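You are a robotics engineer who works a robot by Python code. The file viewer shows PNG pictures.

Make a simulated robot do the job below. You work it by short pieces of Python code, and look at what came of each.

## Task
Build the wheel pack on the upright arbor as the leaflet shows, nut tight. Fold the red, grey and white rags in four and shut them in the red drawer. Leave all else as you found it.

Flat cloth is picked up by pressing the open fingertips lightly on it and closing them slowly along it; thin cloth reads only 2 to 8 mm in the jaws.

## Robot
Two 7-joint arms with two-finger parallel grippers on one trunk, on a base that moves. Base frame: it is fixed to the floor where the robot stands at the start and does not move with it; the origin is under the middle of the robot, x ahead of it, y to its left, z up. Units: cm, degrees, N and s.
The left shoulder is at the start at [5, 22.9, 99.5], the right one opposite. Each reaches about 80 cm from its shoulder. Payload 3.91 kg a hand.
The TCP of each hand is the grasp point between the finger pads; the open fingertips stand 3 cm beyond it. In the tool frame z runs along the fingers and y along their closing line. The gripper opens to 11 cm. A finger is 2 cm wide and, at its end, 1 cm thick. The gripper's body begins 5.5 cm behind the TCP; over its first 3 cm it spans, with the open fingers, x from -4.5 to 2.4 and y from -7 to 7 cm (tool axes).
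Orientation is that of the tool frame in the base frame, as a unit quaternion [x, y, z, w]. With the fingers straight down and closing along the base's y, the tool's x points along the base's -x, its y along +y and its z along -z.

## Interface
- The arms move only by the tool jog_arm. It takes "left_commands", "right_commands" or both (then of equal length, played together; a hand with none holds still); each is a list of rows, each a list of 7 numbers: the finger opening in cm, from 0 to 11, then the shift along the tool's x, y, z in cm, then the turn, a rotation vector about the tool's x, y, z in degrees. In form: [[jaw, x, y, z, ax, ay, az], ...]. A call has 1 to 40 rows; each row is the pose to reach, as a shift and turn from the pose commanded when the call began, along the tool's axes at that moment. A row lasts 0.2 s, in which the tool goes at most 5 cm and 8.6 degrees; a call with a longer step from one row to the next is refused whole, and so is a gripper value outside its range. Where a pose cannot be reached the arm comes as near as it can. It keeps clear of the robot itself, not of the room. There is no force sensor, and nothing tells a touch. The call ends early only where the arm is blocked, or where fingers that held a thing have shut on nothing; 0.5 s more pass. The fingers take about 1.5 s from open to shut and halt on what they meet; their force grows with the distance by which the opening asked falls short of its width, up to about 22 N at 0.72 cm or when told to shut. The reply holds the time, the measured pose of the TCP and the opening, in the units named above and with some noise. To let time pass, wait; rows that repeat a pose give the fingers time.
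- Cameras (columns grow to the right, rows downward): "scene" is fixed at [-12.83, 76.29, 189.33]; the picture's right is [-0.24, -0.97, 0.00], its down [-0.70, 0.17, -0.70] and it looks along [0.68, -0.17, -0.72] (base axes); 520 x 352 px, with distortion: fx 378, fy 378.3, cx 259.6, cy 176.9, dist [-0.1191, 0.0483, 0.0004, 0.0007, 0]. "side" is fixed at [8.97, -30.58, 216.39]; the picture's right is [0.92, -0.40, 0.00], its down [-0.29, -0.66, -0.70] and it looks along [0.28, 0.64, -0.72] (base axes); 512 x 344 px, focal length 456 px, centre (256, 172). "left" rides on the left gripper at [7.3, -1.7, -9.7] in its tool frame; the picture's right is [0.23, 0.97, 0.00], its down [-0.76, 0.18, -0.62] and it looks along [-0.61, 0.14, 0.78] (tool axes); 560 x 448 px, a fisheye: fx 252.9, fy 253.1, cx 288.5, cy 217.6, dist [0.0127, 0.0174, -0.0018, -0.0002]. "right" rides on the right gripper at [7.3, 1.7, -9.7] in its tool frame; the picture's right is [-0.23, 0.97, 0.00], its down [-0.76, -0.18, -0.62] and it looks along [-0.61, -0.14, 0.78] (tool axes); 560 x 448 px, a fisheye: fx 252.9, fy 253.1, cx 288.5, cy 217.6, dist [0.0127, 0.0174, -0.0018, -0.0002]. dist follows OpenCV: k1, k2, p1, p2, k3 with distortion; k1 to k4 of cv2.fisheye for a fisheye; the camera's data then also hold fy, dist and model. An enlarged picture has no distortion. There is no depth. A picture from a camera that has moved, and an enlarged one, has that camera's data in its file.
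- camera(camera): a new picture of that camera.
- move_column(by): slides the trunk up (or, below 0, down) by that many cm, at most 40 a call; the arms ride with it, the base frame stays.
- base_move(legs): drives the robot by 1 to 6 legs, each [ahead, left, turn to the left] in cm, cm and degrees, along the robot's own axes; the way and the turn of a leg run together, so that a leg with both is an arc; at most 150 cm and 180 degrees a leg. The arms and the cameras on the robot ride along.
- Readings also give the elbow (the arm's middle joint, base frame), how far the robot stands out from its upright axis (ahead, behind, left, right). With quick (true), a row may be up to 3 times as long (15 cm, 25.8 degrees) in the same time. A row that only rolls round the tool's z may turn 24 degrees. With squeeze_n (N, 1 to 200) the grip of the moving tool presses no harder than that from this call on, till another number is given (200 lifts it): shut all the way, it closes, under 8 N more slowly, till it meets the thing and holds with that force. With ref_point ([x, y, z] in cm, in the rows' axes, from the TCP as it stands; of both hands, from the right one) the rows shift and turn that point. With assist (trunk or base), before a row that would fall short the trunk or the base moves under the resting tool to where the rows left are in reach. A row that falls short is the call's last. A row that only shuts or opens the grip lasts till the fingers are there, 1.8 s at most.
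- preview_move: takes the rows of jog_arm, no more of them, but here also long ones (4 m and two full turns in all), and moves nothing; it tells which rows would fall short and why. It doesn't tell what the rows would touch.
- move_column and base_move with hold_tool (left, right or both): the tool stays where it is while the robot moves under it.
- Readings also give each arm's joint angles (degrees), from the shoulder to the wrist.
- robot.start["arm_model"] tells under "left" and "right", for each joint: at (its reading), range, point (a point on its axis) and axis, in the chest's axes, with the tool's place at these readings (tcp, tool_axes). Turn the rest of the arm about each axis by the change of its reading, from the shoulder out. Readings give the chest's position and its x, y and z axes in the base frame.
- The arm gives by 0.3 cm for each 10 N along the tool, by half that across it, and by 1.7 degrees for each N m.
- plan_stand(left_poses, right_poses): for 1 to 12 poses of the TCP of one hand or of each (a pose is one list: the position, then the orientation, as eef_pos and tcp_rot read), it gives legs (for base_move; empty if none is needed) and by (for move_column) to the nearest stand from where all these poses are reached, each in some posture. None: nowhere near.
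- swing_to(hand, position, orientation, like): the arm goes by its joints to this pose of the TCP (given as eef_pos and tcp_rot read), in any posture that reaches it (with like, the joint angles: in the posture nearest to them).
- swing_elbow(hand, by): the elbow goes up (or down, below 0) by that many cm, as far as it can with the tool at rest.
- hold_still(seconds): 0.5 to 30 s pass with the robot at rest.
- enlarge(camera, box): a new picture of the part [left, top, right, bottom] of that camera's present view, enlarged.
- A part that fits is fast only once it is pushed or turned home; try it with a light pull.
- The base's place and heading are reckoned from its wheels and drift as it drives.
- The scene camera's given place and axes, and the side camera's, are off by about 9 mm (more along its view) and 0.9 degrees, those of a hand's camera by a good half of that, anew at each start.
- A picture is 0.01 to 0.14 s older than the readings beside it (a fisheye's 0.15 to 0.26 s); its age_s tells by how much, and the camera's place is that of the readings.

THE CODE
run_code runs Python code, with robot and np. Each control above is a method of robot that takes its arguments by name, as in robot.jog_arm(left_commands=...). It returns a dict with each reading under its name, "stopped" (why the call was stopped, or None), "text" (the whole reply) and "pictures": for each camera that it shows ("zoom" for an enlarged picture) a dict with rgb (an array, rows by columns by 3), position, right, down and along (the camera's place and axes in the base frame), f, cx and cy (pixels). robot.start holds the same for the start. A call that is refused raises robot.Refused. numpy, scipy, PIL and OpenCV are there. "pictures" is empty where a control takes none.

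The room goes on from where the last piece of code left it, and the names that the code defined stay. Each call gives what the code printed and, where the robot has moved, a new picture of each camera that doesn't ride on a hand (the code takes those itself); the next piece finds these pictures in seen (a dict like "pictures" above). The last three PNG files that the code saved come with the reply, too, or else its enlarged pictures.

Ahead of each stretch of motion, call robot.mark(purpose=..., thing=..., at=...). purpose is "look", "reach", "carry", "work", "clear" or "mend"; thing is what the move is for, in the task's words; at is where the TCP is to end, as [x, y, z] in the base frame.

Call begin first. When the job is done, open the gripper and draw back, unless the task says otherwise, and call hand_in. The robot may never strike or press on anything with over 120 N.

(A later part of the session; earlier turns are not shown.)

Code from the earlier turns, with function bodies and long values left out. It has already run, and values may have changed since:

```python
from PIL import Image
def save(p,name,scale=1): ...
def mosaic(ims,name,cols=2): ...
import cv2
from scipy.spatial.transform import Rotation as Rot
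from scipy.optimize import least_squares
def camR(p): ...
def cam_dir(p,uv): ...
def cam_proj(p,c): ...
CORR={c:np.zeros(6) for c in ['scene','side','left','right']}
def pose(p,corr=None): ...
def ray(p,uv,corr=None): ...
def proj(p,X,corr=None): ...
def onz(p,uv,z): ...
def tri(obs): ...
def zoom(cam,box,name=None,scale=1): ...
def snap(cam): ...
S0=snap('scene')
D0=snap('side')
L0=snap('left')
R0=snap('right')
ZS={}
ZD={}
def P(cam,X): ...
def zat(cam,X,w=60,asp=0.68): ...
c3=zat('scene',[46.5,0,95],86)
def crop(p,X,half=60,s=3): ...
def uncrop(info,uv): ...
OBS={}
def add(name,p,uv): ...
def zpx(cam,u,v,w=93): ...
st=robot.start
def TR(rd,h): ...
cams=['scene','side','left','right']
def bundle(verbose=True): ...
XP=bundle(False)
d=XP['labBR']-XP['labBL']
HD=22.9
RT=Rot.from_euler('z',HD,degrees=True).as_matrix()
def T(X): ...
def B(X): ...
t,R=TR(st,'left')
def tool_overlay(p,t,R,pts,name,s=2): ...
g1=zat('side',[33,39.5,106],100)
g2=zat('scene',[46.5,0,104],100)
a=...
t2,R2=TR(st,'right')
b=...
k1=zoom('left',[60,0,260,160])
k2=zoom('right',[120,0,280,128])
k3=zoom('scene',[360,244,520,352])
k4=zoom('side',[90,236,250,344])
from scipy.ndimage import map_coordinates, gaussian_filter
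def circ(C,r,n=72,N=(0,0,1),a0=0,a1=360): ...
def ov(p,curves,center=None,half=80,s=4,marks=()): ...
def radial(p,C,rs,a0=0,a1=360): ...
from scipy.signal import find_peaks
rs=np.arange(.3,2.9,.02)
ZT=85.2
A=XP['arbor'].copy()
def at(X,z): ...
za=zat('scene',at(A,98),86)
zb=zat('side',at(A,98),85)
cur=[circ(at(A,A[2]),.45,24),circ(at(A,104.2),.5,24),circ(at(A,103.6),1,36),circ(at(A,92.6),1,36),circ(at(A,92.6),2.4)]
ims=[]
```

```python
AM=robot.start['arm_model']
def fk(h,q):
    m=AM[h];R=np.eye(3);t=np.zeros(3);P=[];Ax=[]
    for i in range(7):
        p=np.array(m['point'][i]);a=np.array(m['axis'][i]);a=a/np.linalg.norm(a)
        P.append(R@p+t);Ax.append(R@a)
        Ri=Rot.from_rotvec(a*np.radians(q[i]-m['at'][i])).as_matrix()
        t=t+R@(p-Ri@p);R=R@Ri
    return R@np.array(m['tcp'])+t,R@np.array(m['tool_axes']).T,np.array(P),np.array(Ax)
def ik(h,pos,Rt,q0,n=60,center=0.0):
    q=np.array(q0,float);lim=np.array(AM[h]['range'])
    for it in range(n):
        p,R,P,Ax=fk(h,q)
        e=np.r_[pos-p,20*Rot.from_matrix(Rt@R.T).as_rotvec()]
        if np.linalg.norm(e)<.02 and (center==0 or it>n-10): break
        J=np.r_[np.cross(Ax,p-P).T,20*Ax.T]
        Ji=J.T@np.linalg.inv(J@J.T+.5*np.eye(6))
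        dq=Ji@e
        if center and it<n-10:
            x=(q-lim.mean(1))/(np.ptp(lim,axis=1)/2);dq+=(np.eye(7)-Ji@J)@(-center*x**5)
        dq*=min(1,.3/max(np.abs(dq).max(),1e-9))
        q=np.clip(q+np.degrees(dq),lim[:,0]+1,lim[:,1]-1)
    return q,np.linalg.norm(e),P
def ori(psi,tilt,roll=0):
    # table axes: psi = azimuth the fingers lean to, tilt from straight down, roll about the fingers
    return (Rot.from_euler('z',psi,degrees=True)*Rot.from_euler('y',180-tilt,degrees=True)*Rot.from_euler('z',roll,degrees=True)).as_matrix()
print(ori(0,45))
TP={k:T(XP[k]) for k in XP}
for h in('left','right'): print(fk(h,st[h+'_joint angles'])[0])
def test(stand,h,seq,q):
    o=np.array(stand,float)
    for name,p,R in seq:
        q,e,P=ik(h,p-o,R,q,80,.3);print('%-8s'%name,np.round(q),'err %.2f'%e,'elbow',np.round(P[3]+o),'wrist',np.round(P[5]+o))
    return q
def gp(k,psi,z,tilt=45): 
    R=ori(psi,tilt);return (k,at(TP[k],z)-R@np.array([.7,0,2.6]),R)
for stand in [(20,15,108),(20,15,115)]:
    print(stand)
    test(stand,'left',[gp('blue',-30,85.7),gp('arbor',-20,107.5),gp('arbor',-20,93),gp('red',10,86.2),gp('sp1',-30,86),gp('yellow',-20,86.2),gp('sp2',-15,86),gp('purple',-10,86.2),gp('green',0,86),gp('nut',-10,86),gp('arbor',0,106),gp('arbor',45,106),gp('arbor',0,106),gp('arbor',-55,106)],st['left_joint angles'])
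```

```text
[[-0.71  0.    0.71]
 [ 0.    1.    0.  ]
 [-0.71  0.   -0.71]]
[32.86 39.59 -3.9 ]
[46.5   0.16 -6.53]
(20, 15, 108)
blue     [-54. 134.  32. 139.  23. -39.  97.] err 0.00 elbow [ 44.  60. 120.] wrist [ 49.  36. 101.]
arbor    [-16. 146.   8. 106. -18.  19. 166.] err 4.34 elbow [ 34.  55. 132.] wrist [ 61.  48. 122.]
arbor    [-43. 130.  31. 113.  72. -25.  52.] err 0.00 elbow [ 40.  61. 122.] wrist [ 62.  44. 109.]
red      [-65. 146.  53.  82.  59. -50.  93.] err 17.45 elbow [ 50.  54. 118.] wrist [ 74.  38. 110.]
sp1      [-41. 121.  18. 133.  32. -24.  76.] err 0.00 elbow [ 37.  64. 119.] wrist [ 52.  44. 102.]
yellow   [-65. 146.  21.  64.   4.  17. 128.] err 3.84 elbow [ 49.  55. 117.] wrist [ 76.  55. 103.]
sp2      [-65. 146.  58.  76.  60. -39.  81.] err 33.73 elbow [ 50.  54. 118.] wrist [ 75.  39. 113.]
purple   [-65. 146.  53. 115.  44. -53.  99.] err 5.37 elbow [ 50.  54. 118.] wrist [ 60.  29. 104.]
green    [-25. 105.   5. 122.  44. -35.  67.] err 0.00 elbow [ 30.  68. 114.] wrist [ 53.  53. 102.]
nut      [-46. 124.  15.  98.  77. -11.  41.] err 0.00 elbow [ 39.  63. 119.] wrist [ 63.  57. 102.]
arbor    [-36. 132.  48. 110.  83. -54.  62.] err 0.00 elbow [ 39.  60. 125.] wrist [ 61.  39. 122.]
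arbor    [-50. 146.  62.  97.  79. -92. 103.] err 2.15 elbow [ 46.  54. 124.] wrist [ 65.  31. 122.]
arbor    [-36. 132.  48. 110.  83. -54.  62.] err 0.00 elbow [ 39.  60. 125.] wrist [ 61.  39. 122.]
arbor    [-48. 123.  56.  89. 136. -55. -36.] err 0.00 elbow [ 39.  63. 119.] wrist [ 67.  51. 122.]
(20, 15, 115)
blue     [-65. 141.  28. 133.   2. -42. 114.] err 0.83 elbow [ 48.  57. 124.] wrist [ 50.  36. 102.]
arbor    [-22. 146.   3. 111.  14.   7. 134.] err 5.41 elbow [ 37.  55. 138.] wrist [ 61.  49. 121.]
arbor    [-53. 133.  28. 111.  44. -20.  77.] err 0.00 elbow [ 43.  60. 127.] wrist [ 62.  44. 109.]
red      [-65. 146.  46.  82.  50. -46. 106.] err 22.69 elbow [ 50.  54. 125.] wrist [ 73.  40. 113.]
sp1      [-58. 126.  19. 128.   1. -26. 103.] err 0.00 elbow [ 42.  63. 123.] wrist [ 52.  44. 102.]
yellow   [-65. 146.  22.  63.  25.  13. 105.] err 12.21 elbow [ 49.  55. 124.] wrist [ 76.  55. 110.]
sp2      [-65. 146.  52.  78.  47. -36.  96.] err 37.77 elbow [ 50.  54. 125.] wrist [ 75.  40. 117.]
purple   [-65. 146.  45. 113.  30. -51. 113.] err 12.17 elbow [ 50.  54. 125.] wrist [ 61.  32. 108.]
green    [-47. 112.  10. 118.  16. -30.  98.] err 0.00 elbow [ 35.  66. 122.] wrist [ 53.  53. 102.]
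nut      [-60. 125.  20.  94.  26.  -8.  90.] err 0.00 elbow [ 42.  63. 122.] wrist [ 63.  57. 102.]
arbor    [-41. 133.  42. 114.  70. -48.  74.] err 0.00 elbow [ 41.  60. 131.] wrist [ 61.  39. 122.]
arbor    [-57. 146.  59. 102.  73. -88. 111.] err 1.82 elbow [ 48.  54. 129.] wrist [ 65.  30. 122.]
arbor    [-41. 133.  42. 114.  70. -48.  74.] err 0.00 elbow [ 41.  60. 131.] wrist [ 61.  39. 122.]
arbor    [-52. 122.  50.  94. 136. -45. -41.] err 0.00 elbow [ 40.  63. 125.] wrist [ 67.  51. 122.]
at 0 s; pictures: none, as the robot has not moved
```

```python
def best(h,p,R,seeds,n=80):
    lim=np.array(AM[h]['range']);out=[]
    for s in seeds:
        q,e,P=ik(h,p,R,s,n,.3)
        if e<.3: out.append((np.minimum(q-lim[:,0],lim[:,1]-q).min(),q,P))
    return sorted(out,key=lambda x:-x[0])
seq=[gp('blue',-30,85.7),gp('arbor',-20,107.5),gp('arbor',-20,93),gp('red',10,86.2),gp('sp1',-30,86),gp('yellow',-20,86.2),gp('sp2',-15,86),gp('purple',-10,86.2),gp('green',0,86),gp('nut',-10,86),gp('arbor',0,106),gp('arbor',45,106),gp('arbor',0,106),gp('arbor',-55,106)]
for stand in [(20,15,108),(20,15,118)]:
  for q0 in ([80,40,-70,110,80,-50,0],[80,40,-70,110,-80,50,0]):
    print(stand,q0)
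    test(stand,'left',seq,q0)
```

```text
(20, 15, 108) [80, 40, -70, 110, 80, -50, 0]
blue     [ 55.  62. -68. 139.  40. -63.  49.] err 0.00 elbow [39. 64. 99.] wrist [ 49.  36. 101.]
arbor    [ 97.  59. -70. 105.  80. -74.  27.] err 0.00 elbow [ 42.  64. 111.] wrist [ 62.  44. 123.]
arbor    [ 72.  63. -67. 113.  63. -60.  32.] err 0.00 elbow [ 40.  65. 104.] wrist [ 62.  44. 109.]
red      [ 73.  22. -74.  75.  33. -72.  64.] err 0.00 elbow [ 53.  48. 100.] wrist [ 74.  26. 102.]
sp1      [ 51.  76. -63. 133.  53. -49.  34.] err 0.00 elbow [ 33.  68. 103.] wrist [ 52.  44. 102.]
yellow   [ 65.  42. -54.  64.  71. -53.  -7.] err 0.00 elbow [47. 58. 99.] wrist [ 77.  52. 102.]
sp2      [ 77.  -3. -73.  42.  44. -53.  37.] err 0.00 elbow [ 55.  34. 102.] wrist [ 78.  15. 102.]
purple   [ 70.  37. -79. 114.  34. -76.  68.] err 0.00 elbow [ 50.  55. 100.] wrist [ 59.  27. 102.]
green    [ 51.  87. -63. 122.  49. -47.  51.] err 0.00 elbow [ 28.  69. 107.] wrist [ 53.  53. 102.]
nut      [ 52.  72. -55.  98.  67. -46.  18.] err 0.00 elbow [ 34.  67. 102.] wrist [ 63.  57. 102.]
arbor    [104.  55. -81. 110.  68. -80.  55.] err 0.00 elbow [ 44.  62. 113.] wrist [ 61.  39. 122.]
arbor    [ 122.   34. -108.   97.   72.  -98.  101.] err 0.00 elbow [ 48.  54. 122.] wrist [ 65.  29. 122.]
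arbor    [105.  56. -82. 110.  68. -80.  55.] err 0.00 elbow [ 43.  62. 113.] wrist [ 61.  39. 122.]
arbor    [ 86.  57. -59.  89. 105. -76. -22.] err 0.00 elbow [ 43.  63. 108.] wrist [ 67.  51. 122.]
(20, 15, 108) [80, 40, -70, 110, -80, 50, 0]
blue     [  70.   63.  -84.  139. -141.   59. -124.] err 0.00 elbow [ 40.  65. 103.] wrist [ 49.  36. 101.]
arbor    [ 107.   61.  -83.  105.  -96.   69. -152.] err 0.00 elbow [ 41.  64. 113.] wrist [ 62.  44. 123.]
arbor    [  93.   65.  -92.  113. -113.   51. -144.] err 0.00 elbow [ 40.  65. 109.] wrist [ 62.  44. 109.]
red      [  93.   22. -107.   75. -129.   60. -101.] err 0.00 elbow [ 54.  48. 109.] wrist [ 74.  27. 102.]
sp1      [  72.   78.  -85.  133. -128.   45. -142.] err 0.00 elbow [ 33.  68. 105.] wrist [ 52.  44. 102.]
yellow   [  81.   47.  -87.   64.  -91.   40. -171.] err 4.62 elbow [ 47.  59. 105.] wrist [ 77.  52. 102.]
sp2      [  88.   -3. -103.   42. -112.   43. -135.] err 0.00 elbow [ 56.  34. 107.] wrist [ 78.  15. 102.]
purple   [  90.   37. -102.  114. -140.   67.  -99.] err 0.00 elbow [ 51.  55. 108.] wrist [ 59.  27. 102.]
green    [  60.   88.  -72.  122. -131.   47. -129.] err 0.00 elbow [ 28.  69. 107.] wrist [ 53.  53. 102.]
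nut      [  81.   75.  -90.   98. -110.   38. -158.] err 0.00 elbow [ 35.  67. 106.] wrist [ 63.  57. 102.]
arbor    [ 112.   56.  -91.  110. -109.   76. -123.] err 0.00 elbow [ 43.  62. 115.] wrist [ 61.  39. 122.]
arbor    [ 126.   33. -112.   97. -105.   96.  -78.] err 0.00 elbow [ 47.  53. 123.] wrist [ 65.  29. 122.]
arbor    [ 112.   56.  -91.  110. -109.   76. -123.] err 0.00 elbow [ 43.  62. 115.] wrist [ 61.  39. 122.]
arbor    [  73.   50.  -36.   89.  -87.   87. -171.] err 10.29 elbow [ 45.  61. 103.] wrist [ 67.  51. 122.]
(20, 15, 118) [80, 40, -70, 110, 80, -50, 0]
blue     [ 35.  58. -66. 130.  22. -54.  47.] err 0.00 elbow [ 36.  63. 104.] wrist [ 49.  36. 101.]
arbor    [ 76.  62. -63. 112.  68. -66.  30.] err 0.00 elbow [ 41.  64. 115.] wrist [ 62.  44. 123.]
arbor    [ 53.  61. -62. 110.  50. -51.  32.] err 0.00 elbow [ 39.  64. 109.] wrist [ 62.  44. 109.]
red      [ 58.  17. -65.  67.  18. -65.  61.] err 0.00 elbow [ 51.  45. 103.] wrist [ 74.  26. 102.]
sp1      [ 32.  70. -60. 125.  36. -40.  36.] err 0.00 elbow [ 32.  66. 108.] wrist [ 52.  44. 102.]
yellow   [ 56.  37. -51.  55.  70. -43. -15.] err 0.00 elbow [ 47.  55. 105.] wrist [ 77.  52. 102.]
sp2      [ 69. -10. -72.  27.  38. -40.  33.] err 0.00 elbow [ 53.  31. 108.] wrist [ 78.  15. 102.]
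purple   [ 48.  33. -69. 107.  18. -70.  61.] err 0.00 elbow [ 46.  53. 101.] wrist [ 59.  27. 102.]
green    [ 29.  80. -55. 115.  29. -39.  60.] err 0.00 elbow [ 29.  68. 112.] wrist [ 53.  53. 102.]
nut      [ 39.  67. -54.  91.  58. -35.  18.] err 0.00 elbow [ 35.  66. 108.] wrist [ 63.  57. 102.]
arbor    [ 82.  58. -73. 115.  53. -76.  58.] err 0.00 elbow [ 43.  63. 116.] wrist [ 61.  39. 122.]
arbor    [ 108.   36. -106.  103.   60.  -97.  109.] err 0.00 elbow [ 50.  55. 125.] wrist [ 65.  29. 122.]
arbor    [ 87.  58. -79. 115.  54. -74.  60.] err 0.00 elbow [ 43.  63. 117.] wrist [ 61.  39. 122.]
arbor    [ 69.  60. -54.  95. 100. -67. -26.] err 0.00 elbow [ 41.  64. 113.] wrist [ 67.  51. 122.]
(20, 15, 118) [80, 40, -70, 110, -80, 50, 0]
blue     [  40.   59.  -72.  130. -159.   53. -129.] err 0.00 elbow [ 37.  63. 105.] wrist [ 49.  36. 101.]
arbor    [  97.   65.  -88.  112. -107.   57. -147.] err 0.00 elbow [ 40.  65. 120.] wrist [ 62.  44. 123.]
arbor    [  79.   63.  -94.  110. -129.   41. -136.] err 0.00 elbow [ 40.  65. 115.] wrist [ 62.  44. 109.]
red      [  83.   19. -110.   67. -138.   52.  -94.] err 0.00 elbow [ 55.  46. 114.] wrist [ 74.  27. 102.]
sp1      [  45.   72.  -75.  125. -147.   37. -137.] err 0.00 elbow [ 34.  67. 110.] wrist [ 52.  44. 102.]
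yellow   [  70.   42.  -83.   55.  -90.   31. -171.] err 7.20 elbow [ 48.  57. 110.] wrist [ 77.  52. 102.]
sp2      [  77.   -9. -105.   27. -115.   34. -138.] err 0.00 elbow [ 54.  31. 111.] wrist [ 78.  15. 102.]
purple   [  76.   35. -103.  107. -155.   62.  -95.] err 0.00 elbow [ 51.  54. 111.] wrist [ 59.  27. 102.]
green    [  33.   80.  -60.  115. -151.   38. -118.] err 0.00 elbow [ 30.  68. 113.] wrist [ 53.  53. 102.]
nut      [  75.   70. -101.   91. -121.   23. -147.] err 0.00 elbow [ 37.  66. 114.] wrist [ 63.  57. 102.]
arbor    [  98.   59.  -93.  115. -124.   69. -116.] err 0.00 elbow [ 43.  63. 120.] wrist [ 61.  39. 122.]
arbor    [ 114.   34. -114.  103. -115.   92.  -69.] err 0.00 elbow [ 50.  54. 128.] wrist [ 65.  29. 122.]
arbor    [  98.   59.  -93.  115. -124.   69. -116.] err 0.00 elbow [ 43.  63. 121.] wrist [ 61.  39. 122.]
arbor    [  58.   55.  -38.   95.  -88.   75. -171.] err 11.99 elbow [ 42.  62. 109.] wrist [ 67.  51. 122.]
at 0 s; pictures: none, as the robot has not moved
```

```python
from scipy.spatial.transform import Slerp
# from here on all geometry is in table axes (u ahead, v left, z up)
DR={'R':np.eye(3),'t':np.zeros(3)}      # odometry drift, table axes: true = R @ told + t
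def pose(p,corr=None):
    R=RT.T@camR(p);o=T(p['position']);c=CORR[p['cam']] if corr is None else corr
    if p['cam'] in('left','right') and 'DR' in p: R=p['DR']['R']@R;o=p['DR']['R']@o+p['DR']['t']
    return o+R@c[:3],R@Rot.from_rotvec(c[3:]).as_matrix()
def zoom(cam,box,name=None,scale=1):
    z=robot.enlarge(camera=cam,box=[float(b) for b in box])['pictures']['zoom'];z['cam']=cam;z['DR']=DR;z['rd']=RD
    if name: save(z,name,scale)
    return z
def snap(cam):
    z=robot.camera(camera=cam)['pictures'][cam];z['cam']=cam;z['DR']=DR;z['rd']=RD;return z
RD=robot.start
def told(h,rd=None):
    rd=rd or RD;return T(rd[h+'_eef_pos']),RT.T@Rot.from_quat(rd[h+'_tcp_rot']).as_matrix()
def tow(p,R,D=None): D=D or DR;return D['R']@p+D['t'],D['R']@R
def fromw(p,R): return DR['R'].T@(np.array(p,float)-DR['t']),DR['R'].T@R
def meas(h): return tow(*told(h))
CMD={h:told(h) for h in('left','right')};JAW={'left':11.,'right':11.}
def cur(h): return tow(*CMD[h])
def sync(*hs):
    for h in hs or('left','right'): CMD[h]=told(h)
def upd(r):
    global RD
    RD=r
    if r.get('stopped'): print('STOPPED:',r['stopped'])
def show(*hs):
    for h in hs:
        p,R=meas(h);pc,Rc=cur(h)
        print(h,'t=%.1f'%RD['time'],'at',p,'off',p-pc,'rot off',np.degrees(Rot.from_matrix(R@Rc.T).as_rotvec()),'jaw',RD[h+'_opening'],'q',np.round(RD[h+'_joint angles']),'elbow',T(RD[h+'_elbow']).round())
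def mark(purpose,thing,p): robot.mark(purpose=purpose,thing=thing,at=[float(round(x,1)) for x in B(fromw(p,np.eye(3))[0])])
def dense(start,wps,blend=4.):
    # start=(p,R,jaw); wps = [(p,R,jaw,speed cm/row)], None keeps the last value; returns a dense timed path
    Ps=[np.array(start[0],float)];Rs=[start[1]];Js=[start[2]];Vs=[]
    for w in wps:
        w=list(w)+[None]*(4-len(w))
        Ps.append(Ps[-1] if w[0] is None else np.array(w[0],float));Rs.append(Rs[-1] if w[1] is None else w[1]);Js.append(Js[-1] if w[2] is None else w[2]);Vs.append(w[3] or 4.)
    n=len(wps);L=[max(np.linalg.norm(Ps[i+1]-Ps[i]),np.degrees(Rot.from_matrix(Rs[i+1]@Rs[i].T).magnitude())*.55,1e-3) for i in range(n)]
    S=np.r_[0,np.cumsum(L)];s=np.linspace(0,S[-1],max(int(S[-1]/.05),20))
    sl=Slerp(S,Rot.from_matrix(np.array(Rs)))
    lin=lambda x:np.array([np.interp(x,S,np.array(Ps)[:,k]) for k in range(3)]).T
    P=lin(s)
    for i in range(1,n):
        b=min(blend if np.isscalar(blend) else blend[i-1],L[i-1]/2,L[i]/2)
        if b<=0: continue
        m=np.abs(s-S[i])<b;x=((s[m]-S[i]+b)/(2*b))[:,None]
        P[m]=(1-x)**2*lin([S[i]-b])+2*x*(1-x)*Ps[i]+x*x*lin([S[i]+b])
    v=np.array(Vs)[np.clip(np.searchsorted(S,s)-1,0,n-1)].astype(float);ds=s[1]-s[0];acc=1.3
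    v[0]=min(v[0],.5);v[-1]=min(v[-1],.4)
    for i in range(1,len(s)): v[i]=min(v[i],np.sqrt(v[i-1]**2+2*acc*ds))
    for i in range(len(s)-2,-1,-1): v[i]=min(v[i],np.sqrt(v[i+1]**2+2*acc*ds))
    t=np.r_[0,np.cumsum(ds*2/(v[1:]+v[:-1]))]
    return dict(t=t,s=s,P=P,sl=sl,S=S,J=np.array(Js,float))
def sample(d,N=None):
    N=N or max(int(np.ceil(d['t'][-1])),1);x=np.interp(np.linspace(0,d['t'][-1],N+1)[1:],d['t'],d['s']);x=np.clip(x,0,d['S'][-1])
    return [(np.array([np.interp(a,d['s'],d['P'][:,k]) for k in range(3)]),d['sl'](a).as_matrix(),float(np.interp(a,d['S'],d['J']))) for a in x]
def torows(h,poses):
    p0,R0=cur(h)
    return [[float(np.clip(j,0,11))]+[float(x) for x in R0.T@(p-p0)]+[float(x) for x in np.degrees(Rot.from_matrix(R0.T@R).as_rotvec())] for p,R,j in poses]
def play(paths,preview=False,**kw):
    N=len(next(iter(paths.values())))
    for a in range(0,N,40):
        args={h+'_commands':torows(h,ps[a:a+40]) for h,ps in paths.items()}
        if preview: print(robot.preview_move(**args)['text']);return
        r=robot.jog_arm(**args,**kw);upd(r)
        for h,ps in paths.items():
            p,R,j=ps[a:a+40][-1];CMD[h]=fromw(p,R);JAW[h]=j
        if r.get('stopped'): print(r['text']);return False
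    return True
def go(left=None,right=None,blend=4.,preview=False,**kw):
    ds={h:dense((*cur(h),JAW[h]),w,blend) for h,w in(('left',left),('right',right)) if w}
    N=max(max(int(np.ceil(d['t'][-1])),1) for d in ds.values())
    ok=play({h:sample(d,N) for h,d in ds.items()},preview,**kw)
    if not preview: show(*ds)
    return ok
def grip(**k):
    kw={a:b for a,b in k.items() if a not in('left','right')}
    ok=play({h:[(*cur(h),j)] for h,j in k.items() if h in('left','right')},**kw);show(*[h for h in k if h in('left','right')]);return ok
def column(by,**kw):
    r=robot.move_column(by=float(by),**kw);upd(r);sync();print('chest',r['chest position']);return r
go(right=[(T([33,-27,93]),None)],preview=True)
pre=gp('blue',-30,85.7);pre=(pre[1]-6*pre[2][:,2]+[0,0,3],pre[2]);print(pre[0])
qq,e,Pj=ik('left',pre[0]-[20,15,108],pre[1],[65,62,-72,135,45,-63,49]);print(qq,e,Pj[[3,5]])
```

```text
every row is in reach
[57.41 31.7  95.28]
[ 69.91  71.69 -66.68 143.    57.1  -66.17  50.04] 3.8130834252725263 [[16.06 51.75 -3.21]
 [28.11 24.47  0.67]]
at 0 s; pictures: scene, side
```

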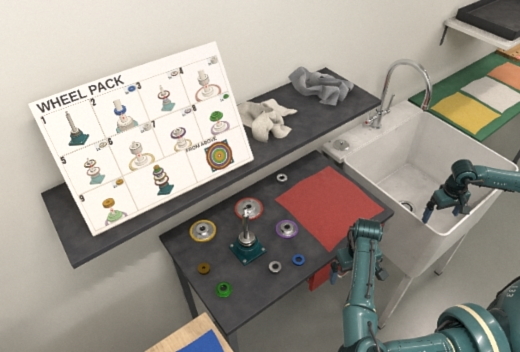

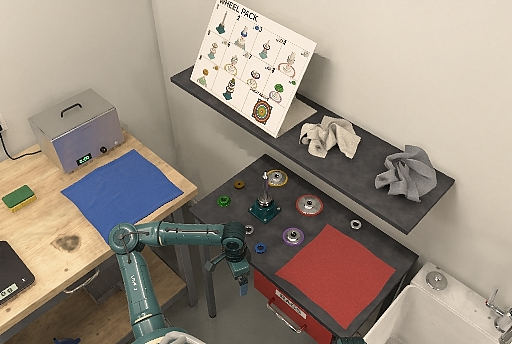

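```python
STAND=np.array([19,13,108.])
pre=gp('blue',-35,85.7);pp=pre[1]+[0,0,7]-STAND
qq,e,Pj=ik('left',pp,pre[2],[68,62,-76,135,45,-63,49]);print(pp,qq,e,Pj[[3,5]])
q0=np.array(st['left_joint angles'])
for a in np.linspace(0,1,6): print(fk('left',q0+a*(qq-q0))[0],end=' ')
assert e<.1
mark('reach','blue ring',pre[1]+[0,0,7])
column(8.5)
go(right=[(T([33,-27,101.5]),None)])
ch=np.array(RD['chest position'])
r=robot.swing_to(hand='left',position=[float(x) for x in pp+ch],orientation=[float(x) for x in Rot.from_matrix(pre[2]).as_quat()],like=[float(x) for x in qq]);upd(r);sync('left');show('left');print(r['text'])
```

```text
[ 42.14  16.68 -12.97] [ 74.39  68.69 -71.79 136.83  62.76 -59.05  38.08] 0.016157338447250317 [[17.72 51.09 -2.91]
 [31.13 24.38  0.47]]
[32.86 39.59 -3.9 ] [34.44 40.22 -8.32] [ 37.04  37.65 -11.98] [ 39.97  32.24 -13.97] [ 42.04  24.84 -14.09] [ 42.13  16.67 -12.96] chest [0.01, 0.02, 108.01]
right t=4.3 at [ 19.92 -37.72 101.61] off [ 0.03 -0.01  0.11] rot off [ 0.21 -0.09  0.  ] jaw 10.99 q [ 105.   69.  -80.  127.  -71.  105. -119.] elbow [ -4. -54. 112.]
left t=7.1 at [45.3  -1.1  95.04] off [0. 0. 0.] rot off [0. 0. 0.] jaw 10.99 q [ 72.  68. -70. 137.  63. -60.  38.] elbow [ 36.  40. 105.]
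time: 7.1
left_eef_pos: [42.16, 16.62, 95.04]
left_tcp_rot: [0.277, 0.882, -0.115, 0.364]
left_opening: 10.99
left_joint angles: [72.5, 68.2, -69.7, 136.7, 62.8, -60.0, 37.8]
left_elbow: [17.8, 50.99, 104.7]
right_eef_pos: [33.02, -27.01, 101.62]
right_tcp_rot: [0.001, 1.0, 0.002, 0.004]
right_opening: 10.99
right_joint angles: [106.8, 69.3, -81.6, 126.9, -70.5, 105.0, -119.3]
right_elbow: [17.19, -51.21, 112.0]
trunk travel left (down, up): [-30.0, 20.3]
robot x, y, heading: [-0.1, -0.11, 0.1]
stands out: [48.0, 30.0, 57.0, 57.0]
chest position: [0.01, 0.01, 108.01]
chest axes: [[1.0, 0.0, 0.0001], [0.0, 1.0, -0.0001], [-0.0001, 0.0001, 1.0]]
at 7 s; pictures: scene, side
```

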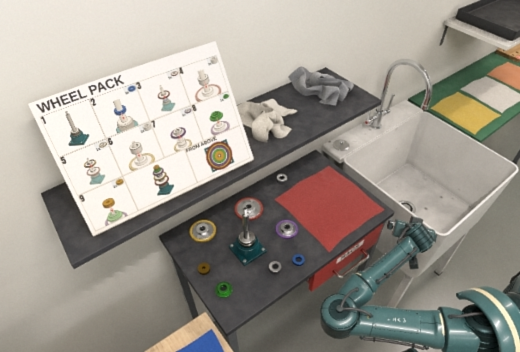

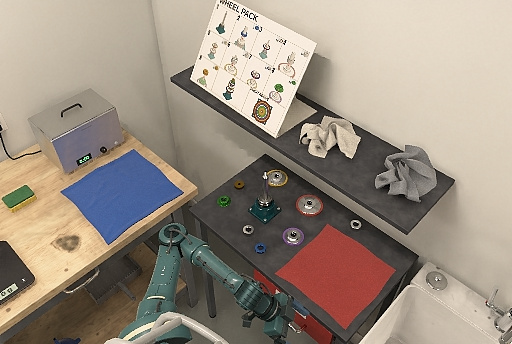

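```python
def zat(cam,X,w=86):
    ref={'scene':S0,'side':D0}.get(cam) or snap(cam)
    u,v=proj(ref,X)[0];return zpx(cam,u,v,w)
hs=zat('scene',[54,10,76]);hd=zat('side',[54,10,76],95);Lh=snap('left')
mosaic([hs,hd],'a.png')
r=robot.base_move(legs=[[0,0,22.8],[19,13,0]]);upd(r);sync();print(r['text'])
show('left','right')
L1=snap('left');save(L1,'b.png',2)
```

```text
time: 10.3
left_eef_pos: [44.21, 51.2, 95.07]
left_tcp_rot: [0.092, 0.92, -0.039, 0.38]
left_opening: 10.99
left_joint angles: [72.5, 68.3, -69.6, 136.7, 62.9, -60.0, 37.7]
left_elbow: [8.2, 72.88, 104.69]
right_eef_pos: [53.24, 7.49, 101.62]
right_tcp_rot: [-0.203, 0.979, 0.002, 0.003]
right_opening: 10.99
right_joint angles: [106.8, 69.4, -81.6, 126.9, -70.5, 105.0, -119.3]
right_elbow: [48.29, -21.09, 112.01]
trunk travel left (down, up): [-30.0, 20.3]
robot x, y, heading: [11.98, 19.17, 23.6]
stands out: [48.0, 30.0, 57.0, 57.0]
chest position: [12.19, 19.1, 108.02]
chest axes: [[0.9171, 0.3985, -0.0002], [-0.3985, 0.9171, -0.0002], [0.0001, 0.0003, 1.0]]
left t=10.3 at [60.65 29.96 95.07] off [0. 0. 0.] rot off [0. 0. 0.] jaw 10.99 q [ 72.  68. -70. 137.  63. -60.  38.] elbow [ 36.  64. 105.]
right t=10.3 at [ 51.96 -13.82 101.62] off [0. 0. 0.] rot off [0. 0. 0.] jaw 10.99 q [ 107.   69.  -82.  127.  -70.  105. -119.] elbow [ 36. -38. 112.]
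at 10 s; pictures: scene, side, a.png, b.png
```

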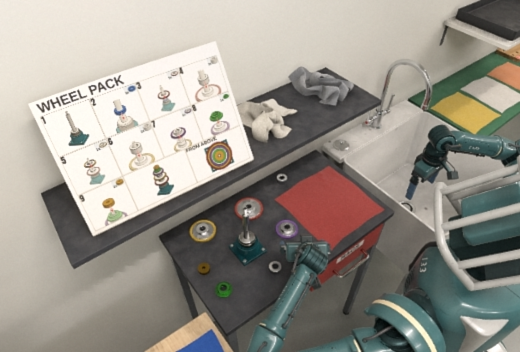

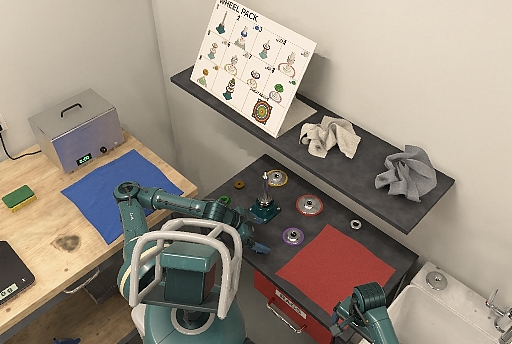

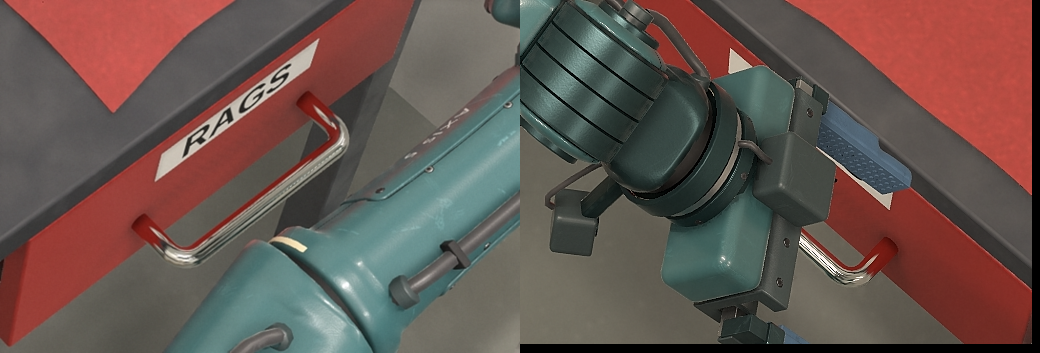

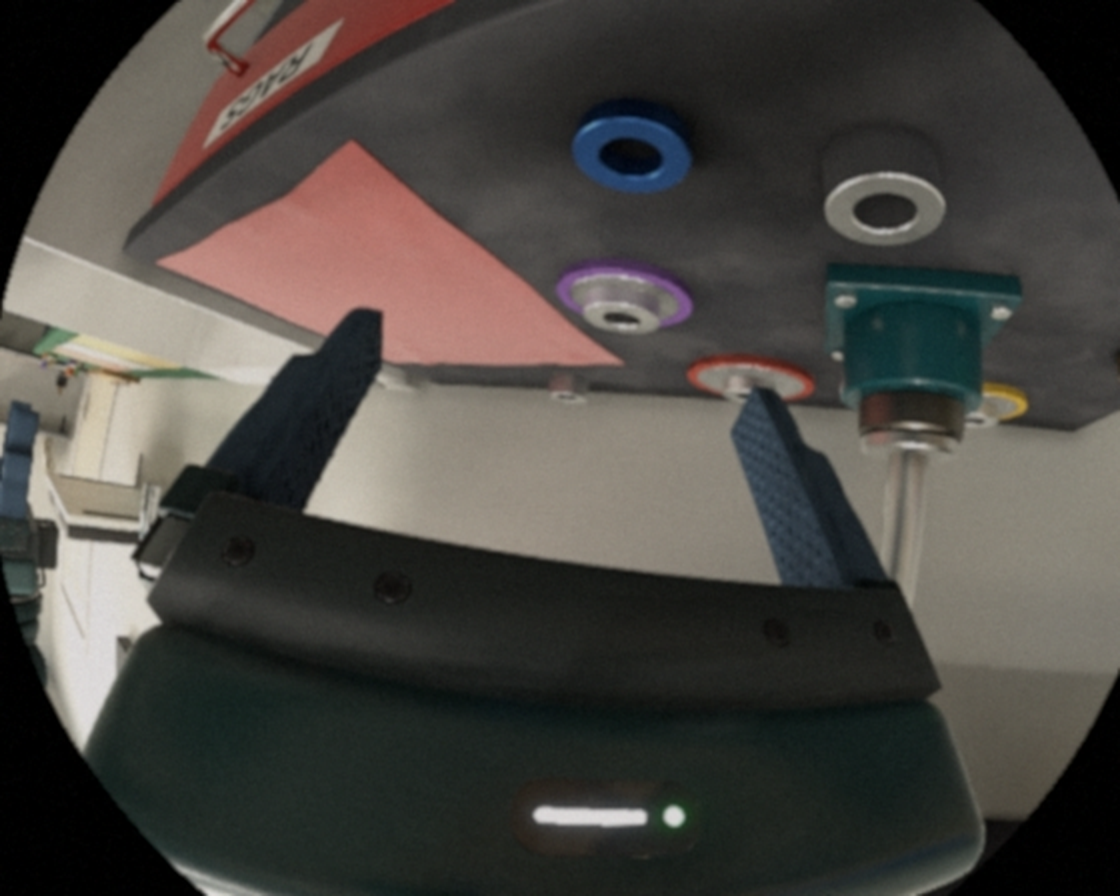

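```python
def edges(p,X,Xt,w,pol=0):
    # X model points, Xt slightly shifted along the curve; returns the best edge pixel along each normal
    if 'g' not in p: p['g']=gaussian_filter(p['rgb'].astype(float),(.8,.8,0))
    uv=proj(p,X);t=proj(p,Xt)-uv;t/=np.linalg.norm(t,axis=1)[:,None]+1e-12;n=np.c_[t[:,1],-t[:,0]]
    s=np.arange(-w,w+.01,.5);Q=uv[:,None]+n[:,None]*s[None,:,None]
    V=np.stack([map_coordinates(p['g'][...,c],[Q[...,1],Q[...,0]],order=1,mode='nearest') for c in range(3)],-1)
    G=np.linalg.norm(np.gradient(V,axis=1),axis=2)*np.exp(-(s/(1.5*w))**2)
    i=np.clip(G.argmax(1),1,len(s)-2);k=np.arange(len(i));a,b,c=G[k,i-1],G[k,i],G[k,i+1]
    off=s[i]+.5*np.clip((a-c)/(2*(a-2*b+c)-1e-9),-1,1)
    H,W=p['rgb'].shape[:2];ok=(uv[:,0]>w)&(uv[:,0]<W-w)&(uv[:,1]>w)&(uv[:,1]<H-w)&(b>1.2)&(i>1)&(i<len(s)-2)
    return uv+n*off[:,None],n,ok
def moved(p,x,c):
    # a copy of hand picture p whose camera is shifted by x[:3] and turned by x[3:] (deg) about the point c
    q=dict(p);Rx=Rot.from_rotvec(np.radians(x[3:])).as_matrix();D=p['DR']
    q['DR']={'R':Rx@D['R'],'t':Rx@(D['t']-c)+c+x[:3]};return q
def pnp(obs,c,x0=np.zeros(6),sr=.7):
    f=lambda x:np.r_[np.concatenate([np.cross(ray(moved(p,x,c),uv)[1][0],np.array(X)-ray(moved(p,x,c),uv)[0])/s for p,uv,X,s in obs]),x[3:5]/sr,x[5]/3]
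    s=least_squares(f,x0,loss='soft_l1');return s.x,np.linalg.norm(s.fun[:-3].reshape(-1,3),axis=1)
def refine(views,c,x0,ws=(12,6,3),extra=()):
    # views: [(picture,[(centre,r,a0,a1)...])]
    x=np.array(x0,float)
    for w in ws:
        E=[]
        for p,cs in views:
            edges(p,np.zeros((1,3)),np.ones((1,3)),2);q=moved(p,x,c)
            for C,r,a0,a1 in cs:
                X=circ(C,r,60,a0=a0,a1=a1);e,n,ok=edges(q,X,circ(C,r,60,a0=a0+1,a1=a1+1),w)
                E.append((p,X[ok],e[ok],n[ok],np.linalg.norm(C-pose(q)[0])/p['f']))
        def f(x):
            o=[((proj(moved(p,x,c),X)-e)*n).sum(1)*k/.03*.3 for p,X,e,n,k in E]
            o+=[np.cross(ray(moved(p,x,c),uv)[1][0],np.array(X)-ray(moved(p,x,c),uv)[0])/s for p,uv,X,s in extra]
            return np.r_[np.concatenate(o),x[3:5]/.7,x[5]/3]
        s=least_squares(f,x,loss='soft_l1',f_scale=.3);x=s.x
    return x
TP={k:T(XP[k]) for k in XP}
obs=[(L1,((u+.5)/2-.5,(v+.5)/2-.5),TP[k],s) for k,u,v,s in[('blue',632,154,.1),('sp1',884,209,.1),('purple',622,319,.1),('ragNL',352,140,.15),('ragFL',625,364,.2),('sp2',568,397,.2),('yellow',980,420,.3),('labBL',345,18,.2),('labTL',316,66,.2),('labTR',204,148,.2)]]
c=meas('left')[0];x,res=pnp(obs,c);print(x,res)
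Lm=moved(L1,x,c)
V={k:zpx('left',*proj(Lm,TP[k])[0],93) for k in['blue','sp1','purple']}
x=refine([(V['blue'],[(TP['blue'],1.89,-60,180),(TP['blue'],1.04,0,360)]),(V['sp1'],[(TP['sp1'],1.9,0,360),(TP['sp1'],1.04,0,360)]),(V['purple'],[(TP['purple'],1.03,0,360)])],c,x,extra=obs[3:]);print(x)
mosaic([ov(moved(V[k],x,c),[circ(TP[k],r),circ(TP[k],1.04),circ(at(TP[k],85.3),r2)],s=1) for k,r,r2 in[('blue',1.9,1.9),('sp1',1.9,1.9),('purple',2.05,3.8)]],'a.png',3)
```

```text
[ 0.29 -0.9   0.62  0.03  0.12 -1.79] [0.7  0.21 0.16 0.43 0.86 0.47 1.74 0.71 2.14 0.38]
[ 0.21 -0.89  0.54 -0.21 -0.11 -1.61]
at 10 s; pictures: a.png
```

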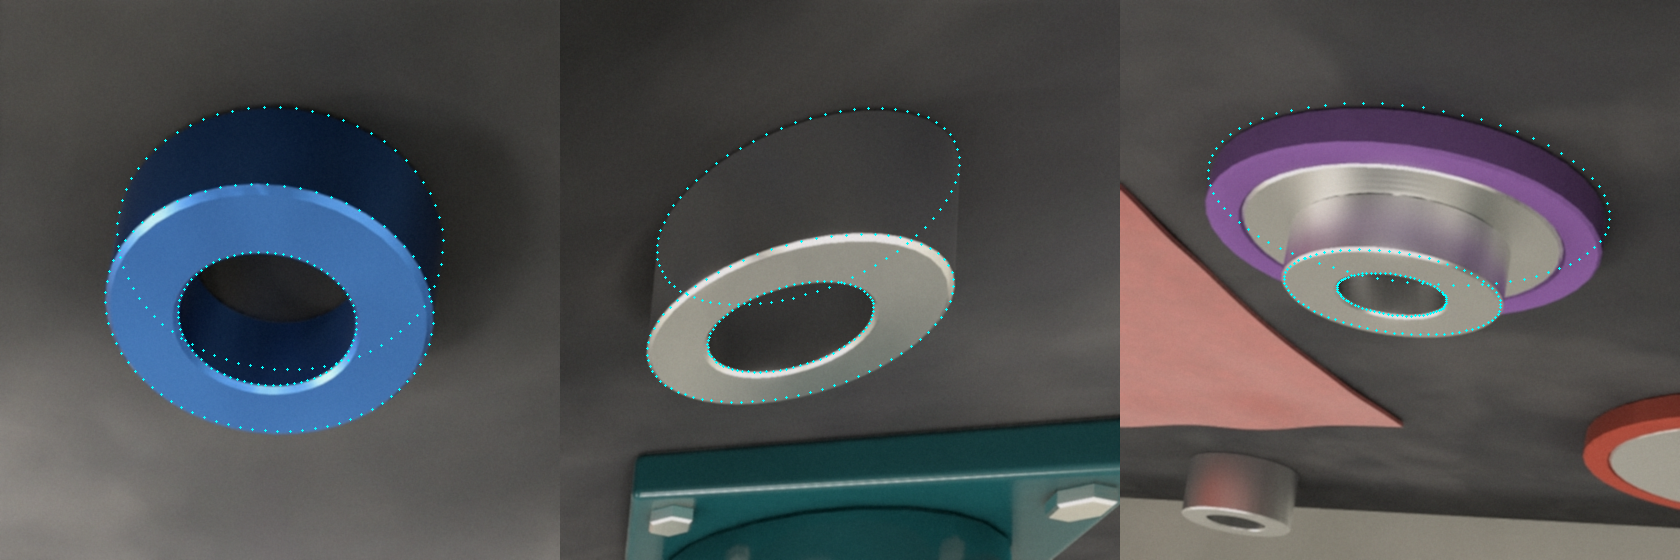

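```python
DR=moved(L1,np.r_[x[:3],0,0,x[5]],c)['DR'];print(DR)
def finger_pts(h,jaw=None,PR=None):
    p,R=PR or meas(h);j=(RD[h+'_opening'] if jaw is None else jaw)/2;out=[]
    for s in(-1,1):
        for a,b in[((-1,0,3),(1,0,3)),((1,0,3),(1,0,-2)),((-1,0,3),(-1,0,-2))]:
            q=np.linspace(a,b,12);q[:,1]=s*j;out.append(p+q@R.T)
    return out
def look_tips(h,name='a.png',half=130,s=2):
    p,R=meas(h);X=p+R[:,2]*1.5;ims=[]
    for cam in('scene','side'):
        z=zat(cam,X);ims.append(ov(z,finger_pts(h),X,half,s))
    return ims
mosaic(look_tips('left',s=3)+look_tips('right',s=3),'a.png')
```

```text
{'R': array([[ 1.  ,  0.03,  0.  ],
       [-0.03,  1.  ,  0.  ],
       [ 0.  ,  0.  ,  1.  ]]), 't': array([-0.61,  0.83,  0.54])}
at 10 s; pictures: a.png
```

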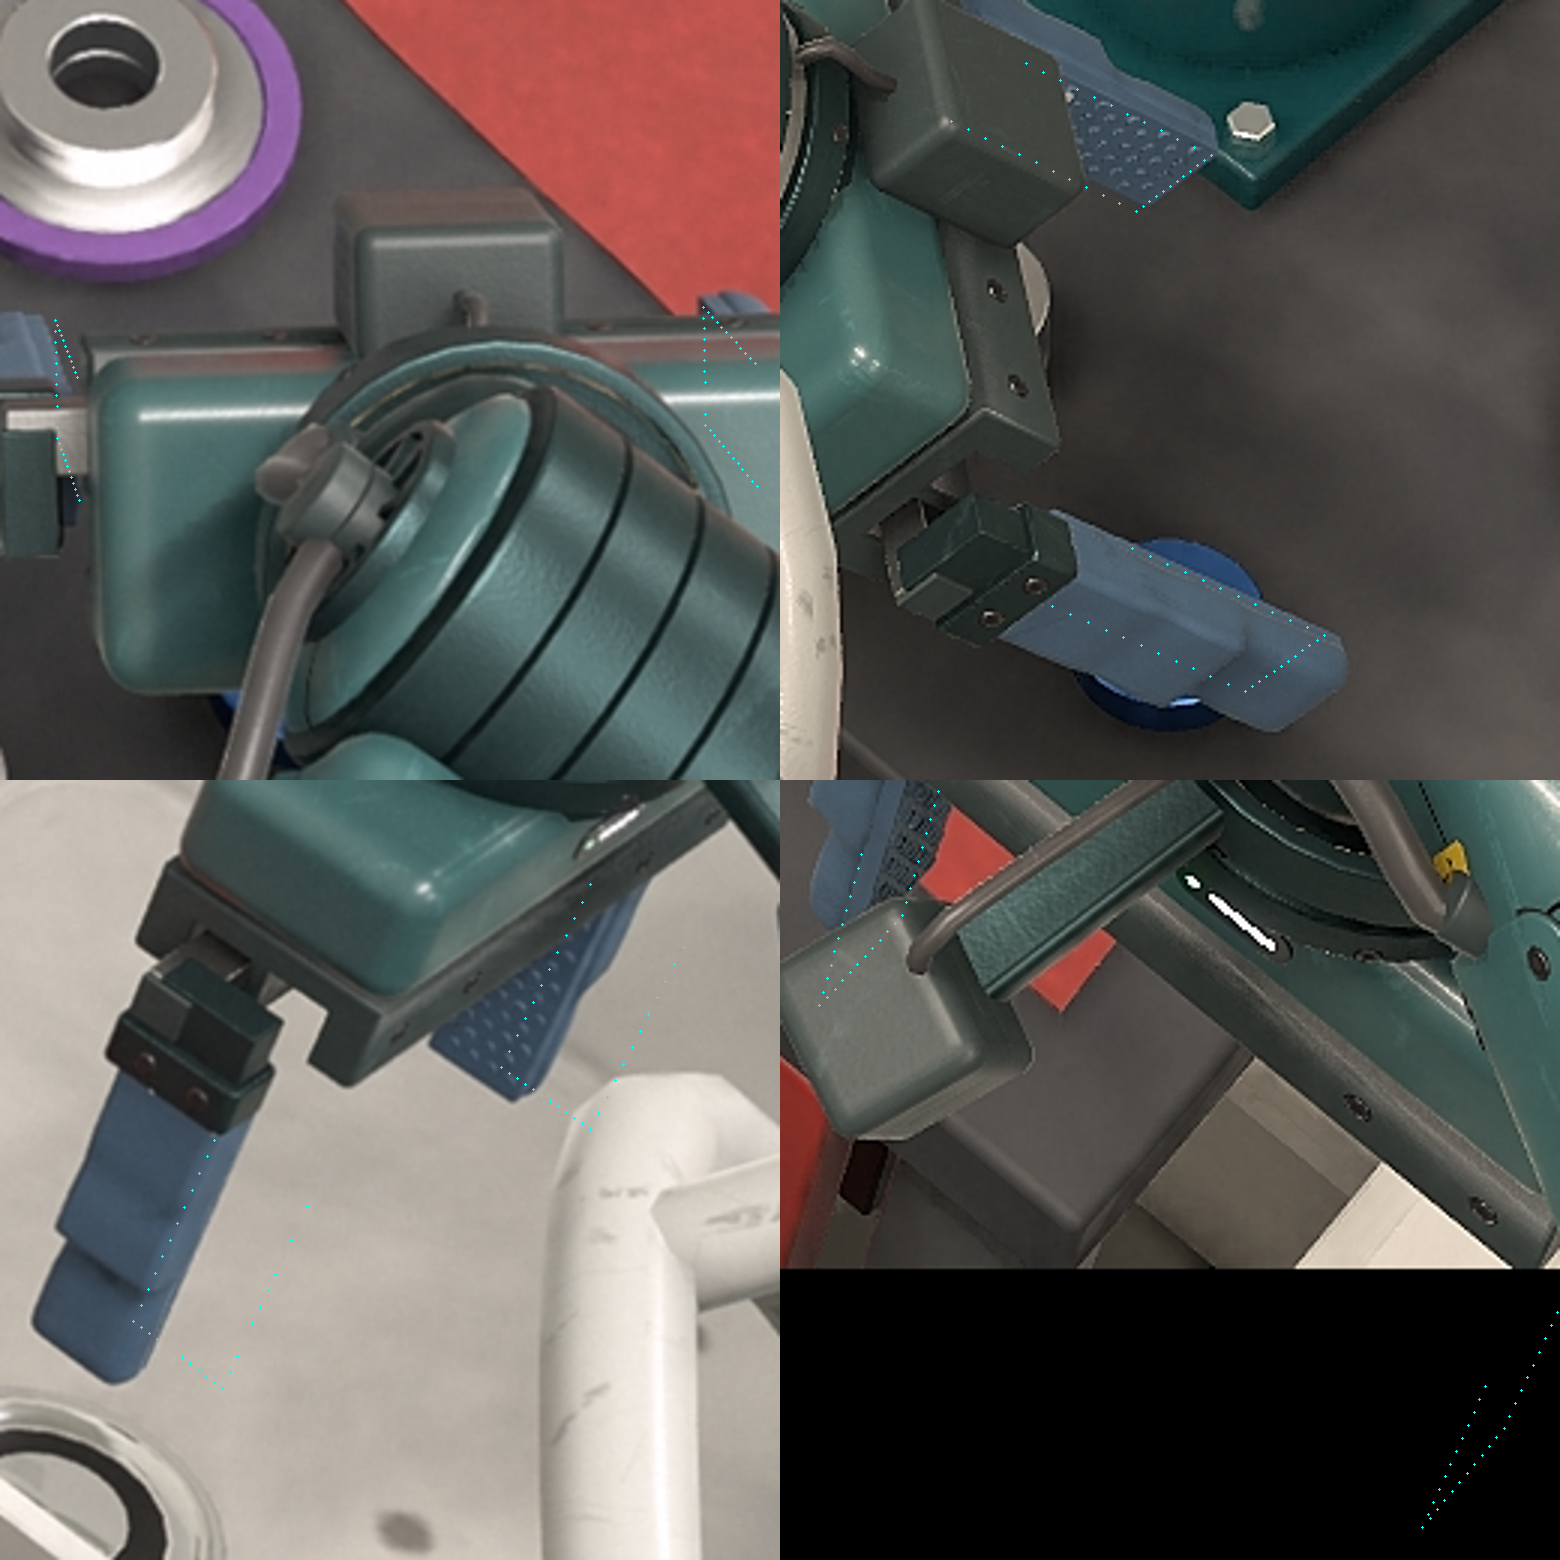

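```python
OFF={'left':{'t':x[:3].copy(),'R':Rot.from_euler('z',x[5],degrees=True).as_matrix()},'right':{'t':np.array([.2,-.1,.3]),'R':np.eye(3)}}
def tow(p,R,h): return p+OFF[h]['t'],OFF[h]['R']@R
def fromw(p,R,h): return np.array(p,float)-OFF[h]['t'],OFF[h]['R'].T@R
def meas(h): return tow(*told(h),h)
def cur(h): return tow(*CMD[h],h)
def localDR(h):
    if h not in OFF: return None
    p=told(h)[0];return {'R':OFF[h]['R'].copy(),'t':p+OFF[h]['t']-OFF[h]['R']@p}
def zoom(cam,box,name=None,scale=1):
    z=robot.enlarge(camera=cam,box=[float(b) for b in box])['pictures']['zoom'];z['cam']=cam;z['DR']=localDR(cam);z['rd']=RD
    if name: save(z,name,scale)
    return z
def snap(cam):
    z=robot.camera(camera=cam)['pictures'][cam];z['cam']=cam;z['DR']=localDR(cam);z['rd']=RD;return z
def mark(purpose,thing,p,h='left'): robot.mark(purpose=purpose,thing=thing,at=[float(round(x,1)) for x in B(np.array(p)-OFF[h]['t'])])
def play(paths,preview=False,**kw):
    N=len(next(iter(paths.values())))
    for a in range(0,N,40):
        args={h+'_commands':torows(h,ps[a:a+40]) for h,ps in paths.items()}
        if preview: print(robot.preview_move(**args)['text']);return
        r=robot.jog_arm(**args,**kw);upd(r)
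        for h,ps in paths.items():
            p,R,j=ps[a:a+40][-1];CMD[h]=fromw(p,R,h);JAW[h]=j
        if r.get('stopped'): print(r['text']);return False
    return True
def adopt(h,x):
    OFF[h]['t']=OFF[h]['t']+x[:3];OFF[h]['R']=Rot.from_rotvec(np.radians(x[3:])).as_matrix()@OFF[h]['R']
def gpose(X,psi,zlow,tilt=45):
    # pose with the fingertips' lowest corners at height zlow, beside the axis through X
    R=ori(psi,tilt);return at(X,zlow)-R@np.array([1.,0,3.]),R
G=gpose(TP['blue'],-35,85.5);print(G[0])
mark('reach','blue ring',G[0])
go(left=[(G[0]+[0,0,1.6],G[1],6.2,2.5)])
Lp=snap('left');v=zpx('left',*proj(Lp,TP['blue'])[0],120)
mosaic([ov(v,[circ(TP['blue'],1.9),circ(TP['blue'],1.04),circ(at(TP['blue'],85.3),1.9)]+finger_pts('left'),s=1),Lp],'a.png')
```

```text
[61.09 29.72 88.33]
left t=11.6 at [61.08 29.71 89.99] off [-0.   -0.01  0.06] rot off [ 0.24  0.17 -0.01] jaw 6.19 q [ 64.  69. -74. 136.  51. -54.  40.] elbow [ 35.  64. 103.]
at 12 s; pictures: scene, side, a.png
```

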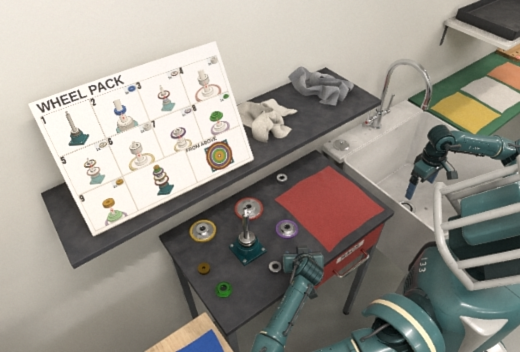

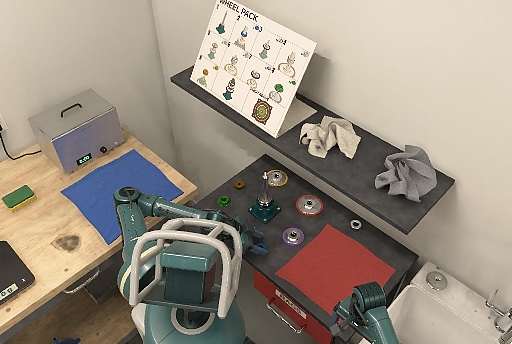

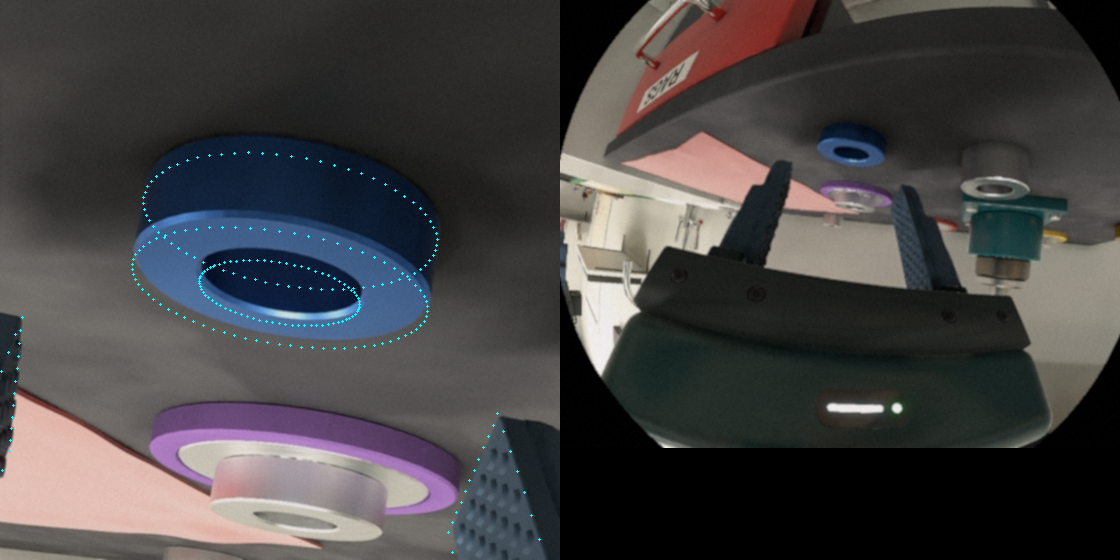

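```python
RAD={'blue':1.9,'sp1':1.9,'sp2':1.9,'purple':2.05,'red':2.05,'yellow':2.05,'green':1.8,'nut':1.87}
def locate(keys,h='left',x0=np.zeros(6),ws=(18,9,4),w=110,name='a.png'):
    Lp=snap(h);c=meas(h)[0];Vs={k:zpx(h,*proj(Lp,TP[k])[0],w) for k in keys}
    x=refine([(Vs[k],[(TP[k],RAD[k],0,360),(TP[k],.52 if k=='nut' else 1.04,0,360)]) for k in keys],c,x0,ws)
    mosaic([ov(moved(Vs[k],x,c),[circ(TP[k],RAD[k]),circ(TP[k],.52 if k=='nut' else 1.04),circ(at(TP[k],85.3),RAD[k])],s=1) for k in keys],name,3)
    print('offset',x);return x
x=locate(['blue','sp1','purple'],x0=np.array([0,0,.15,0,0,0]))
```

```text
offset [ 0.12 -0.02  0.12 -0.53  0.04 -0.01]
at 12 s; pictures: a.png
```

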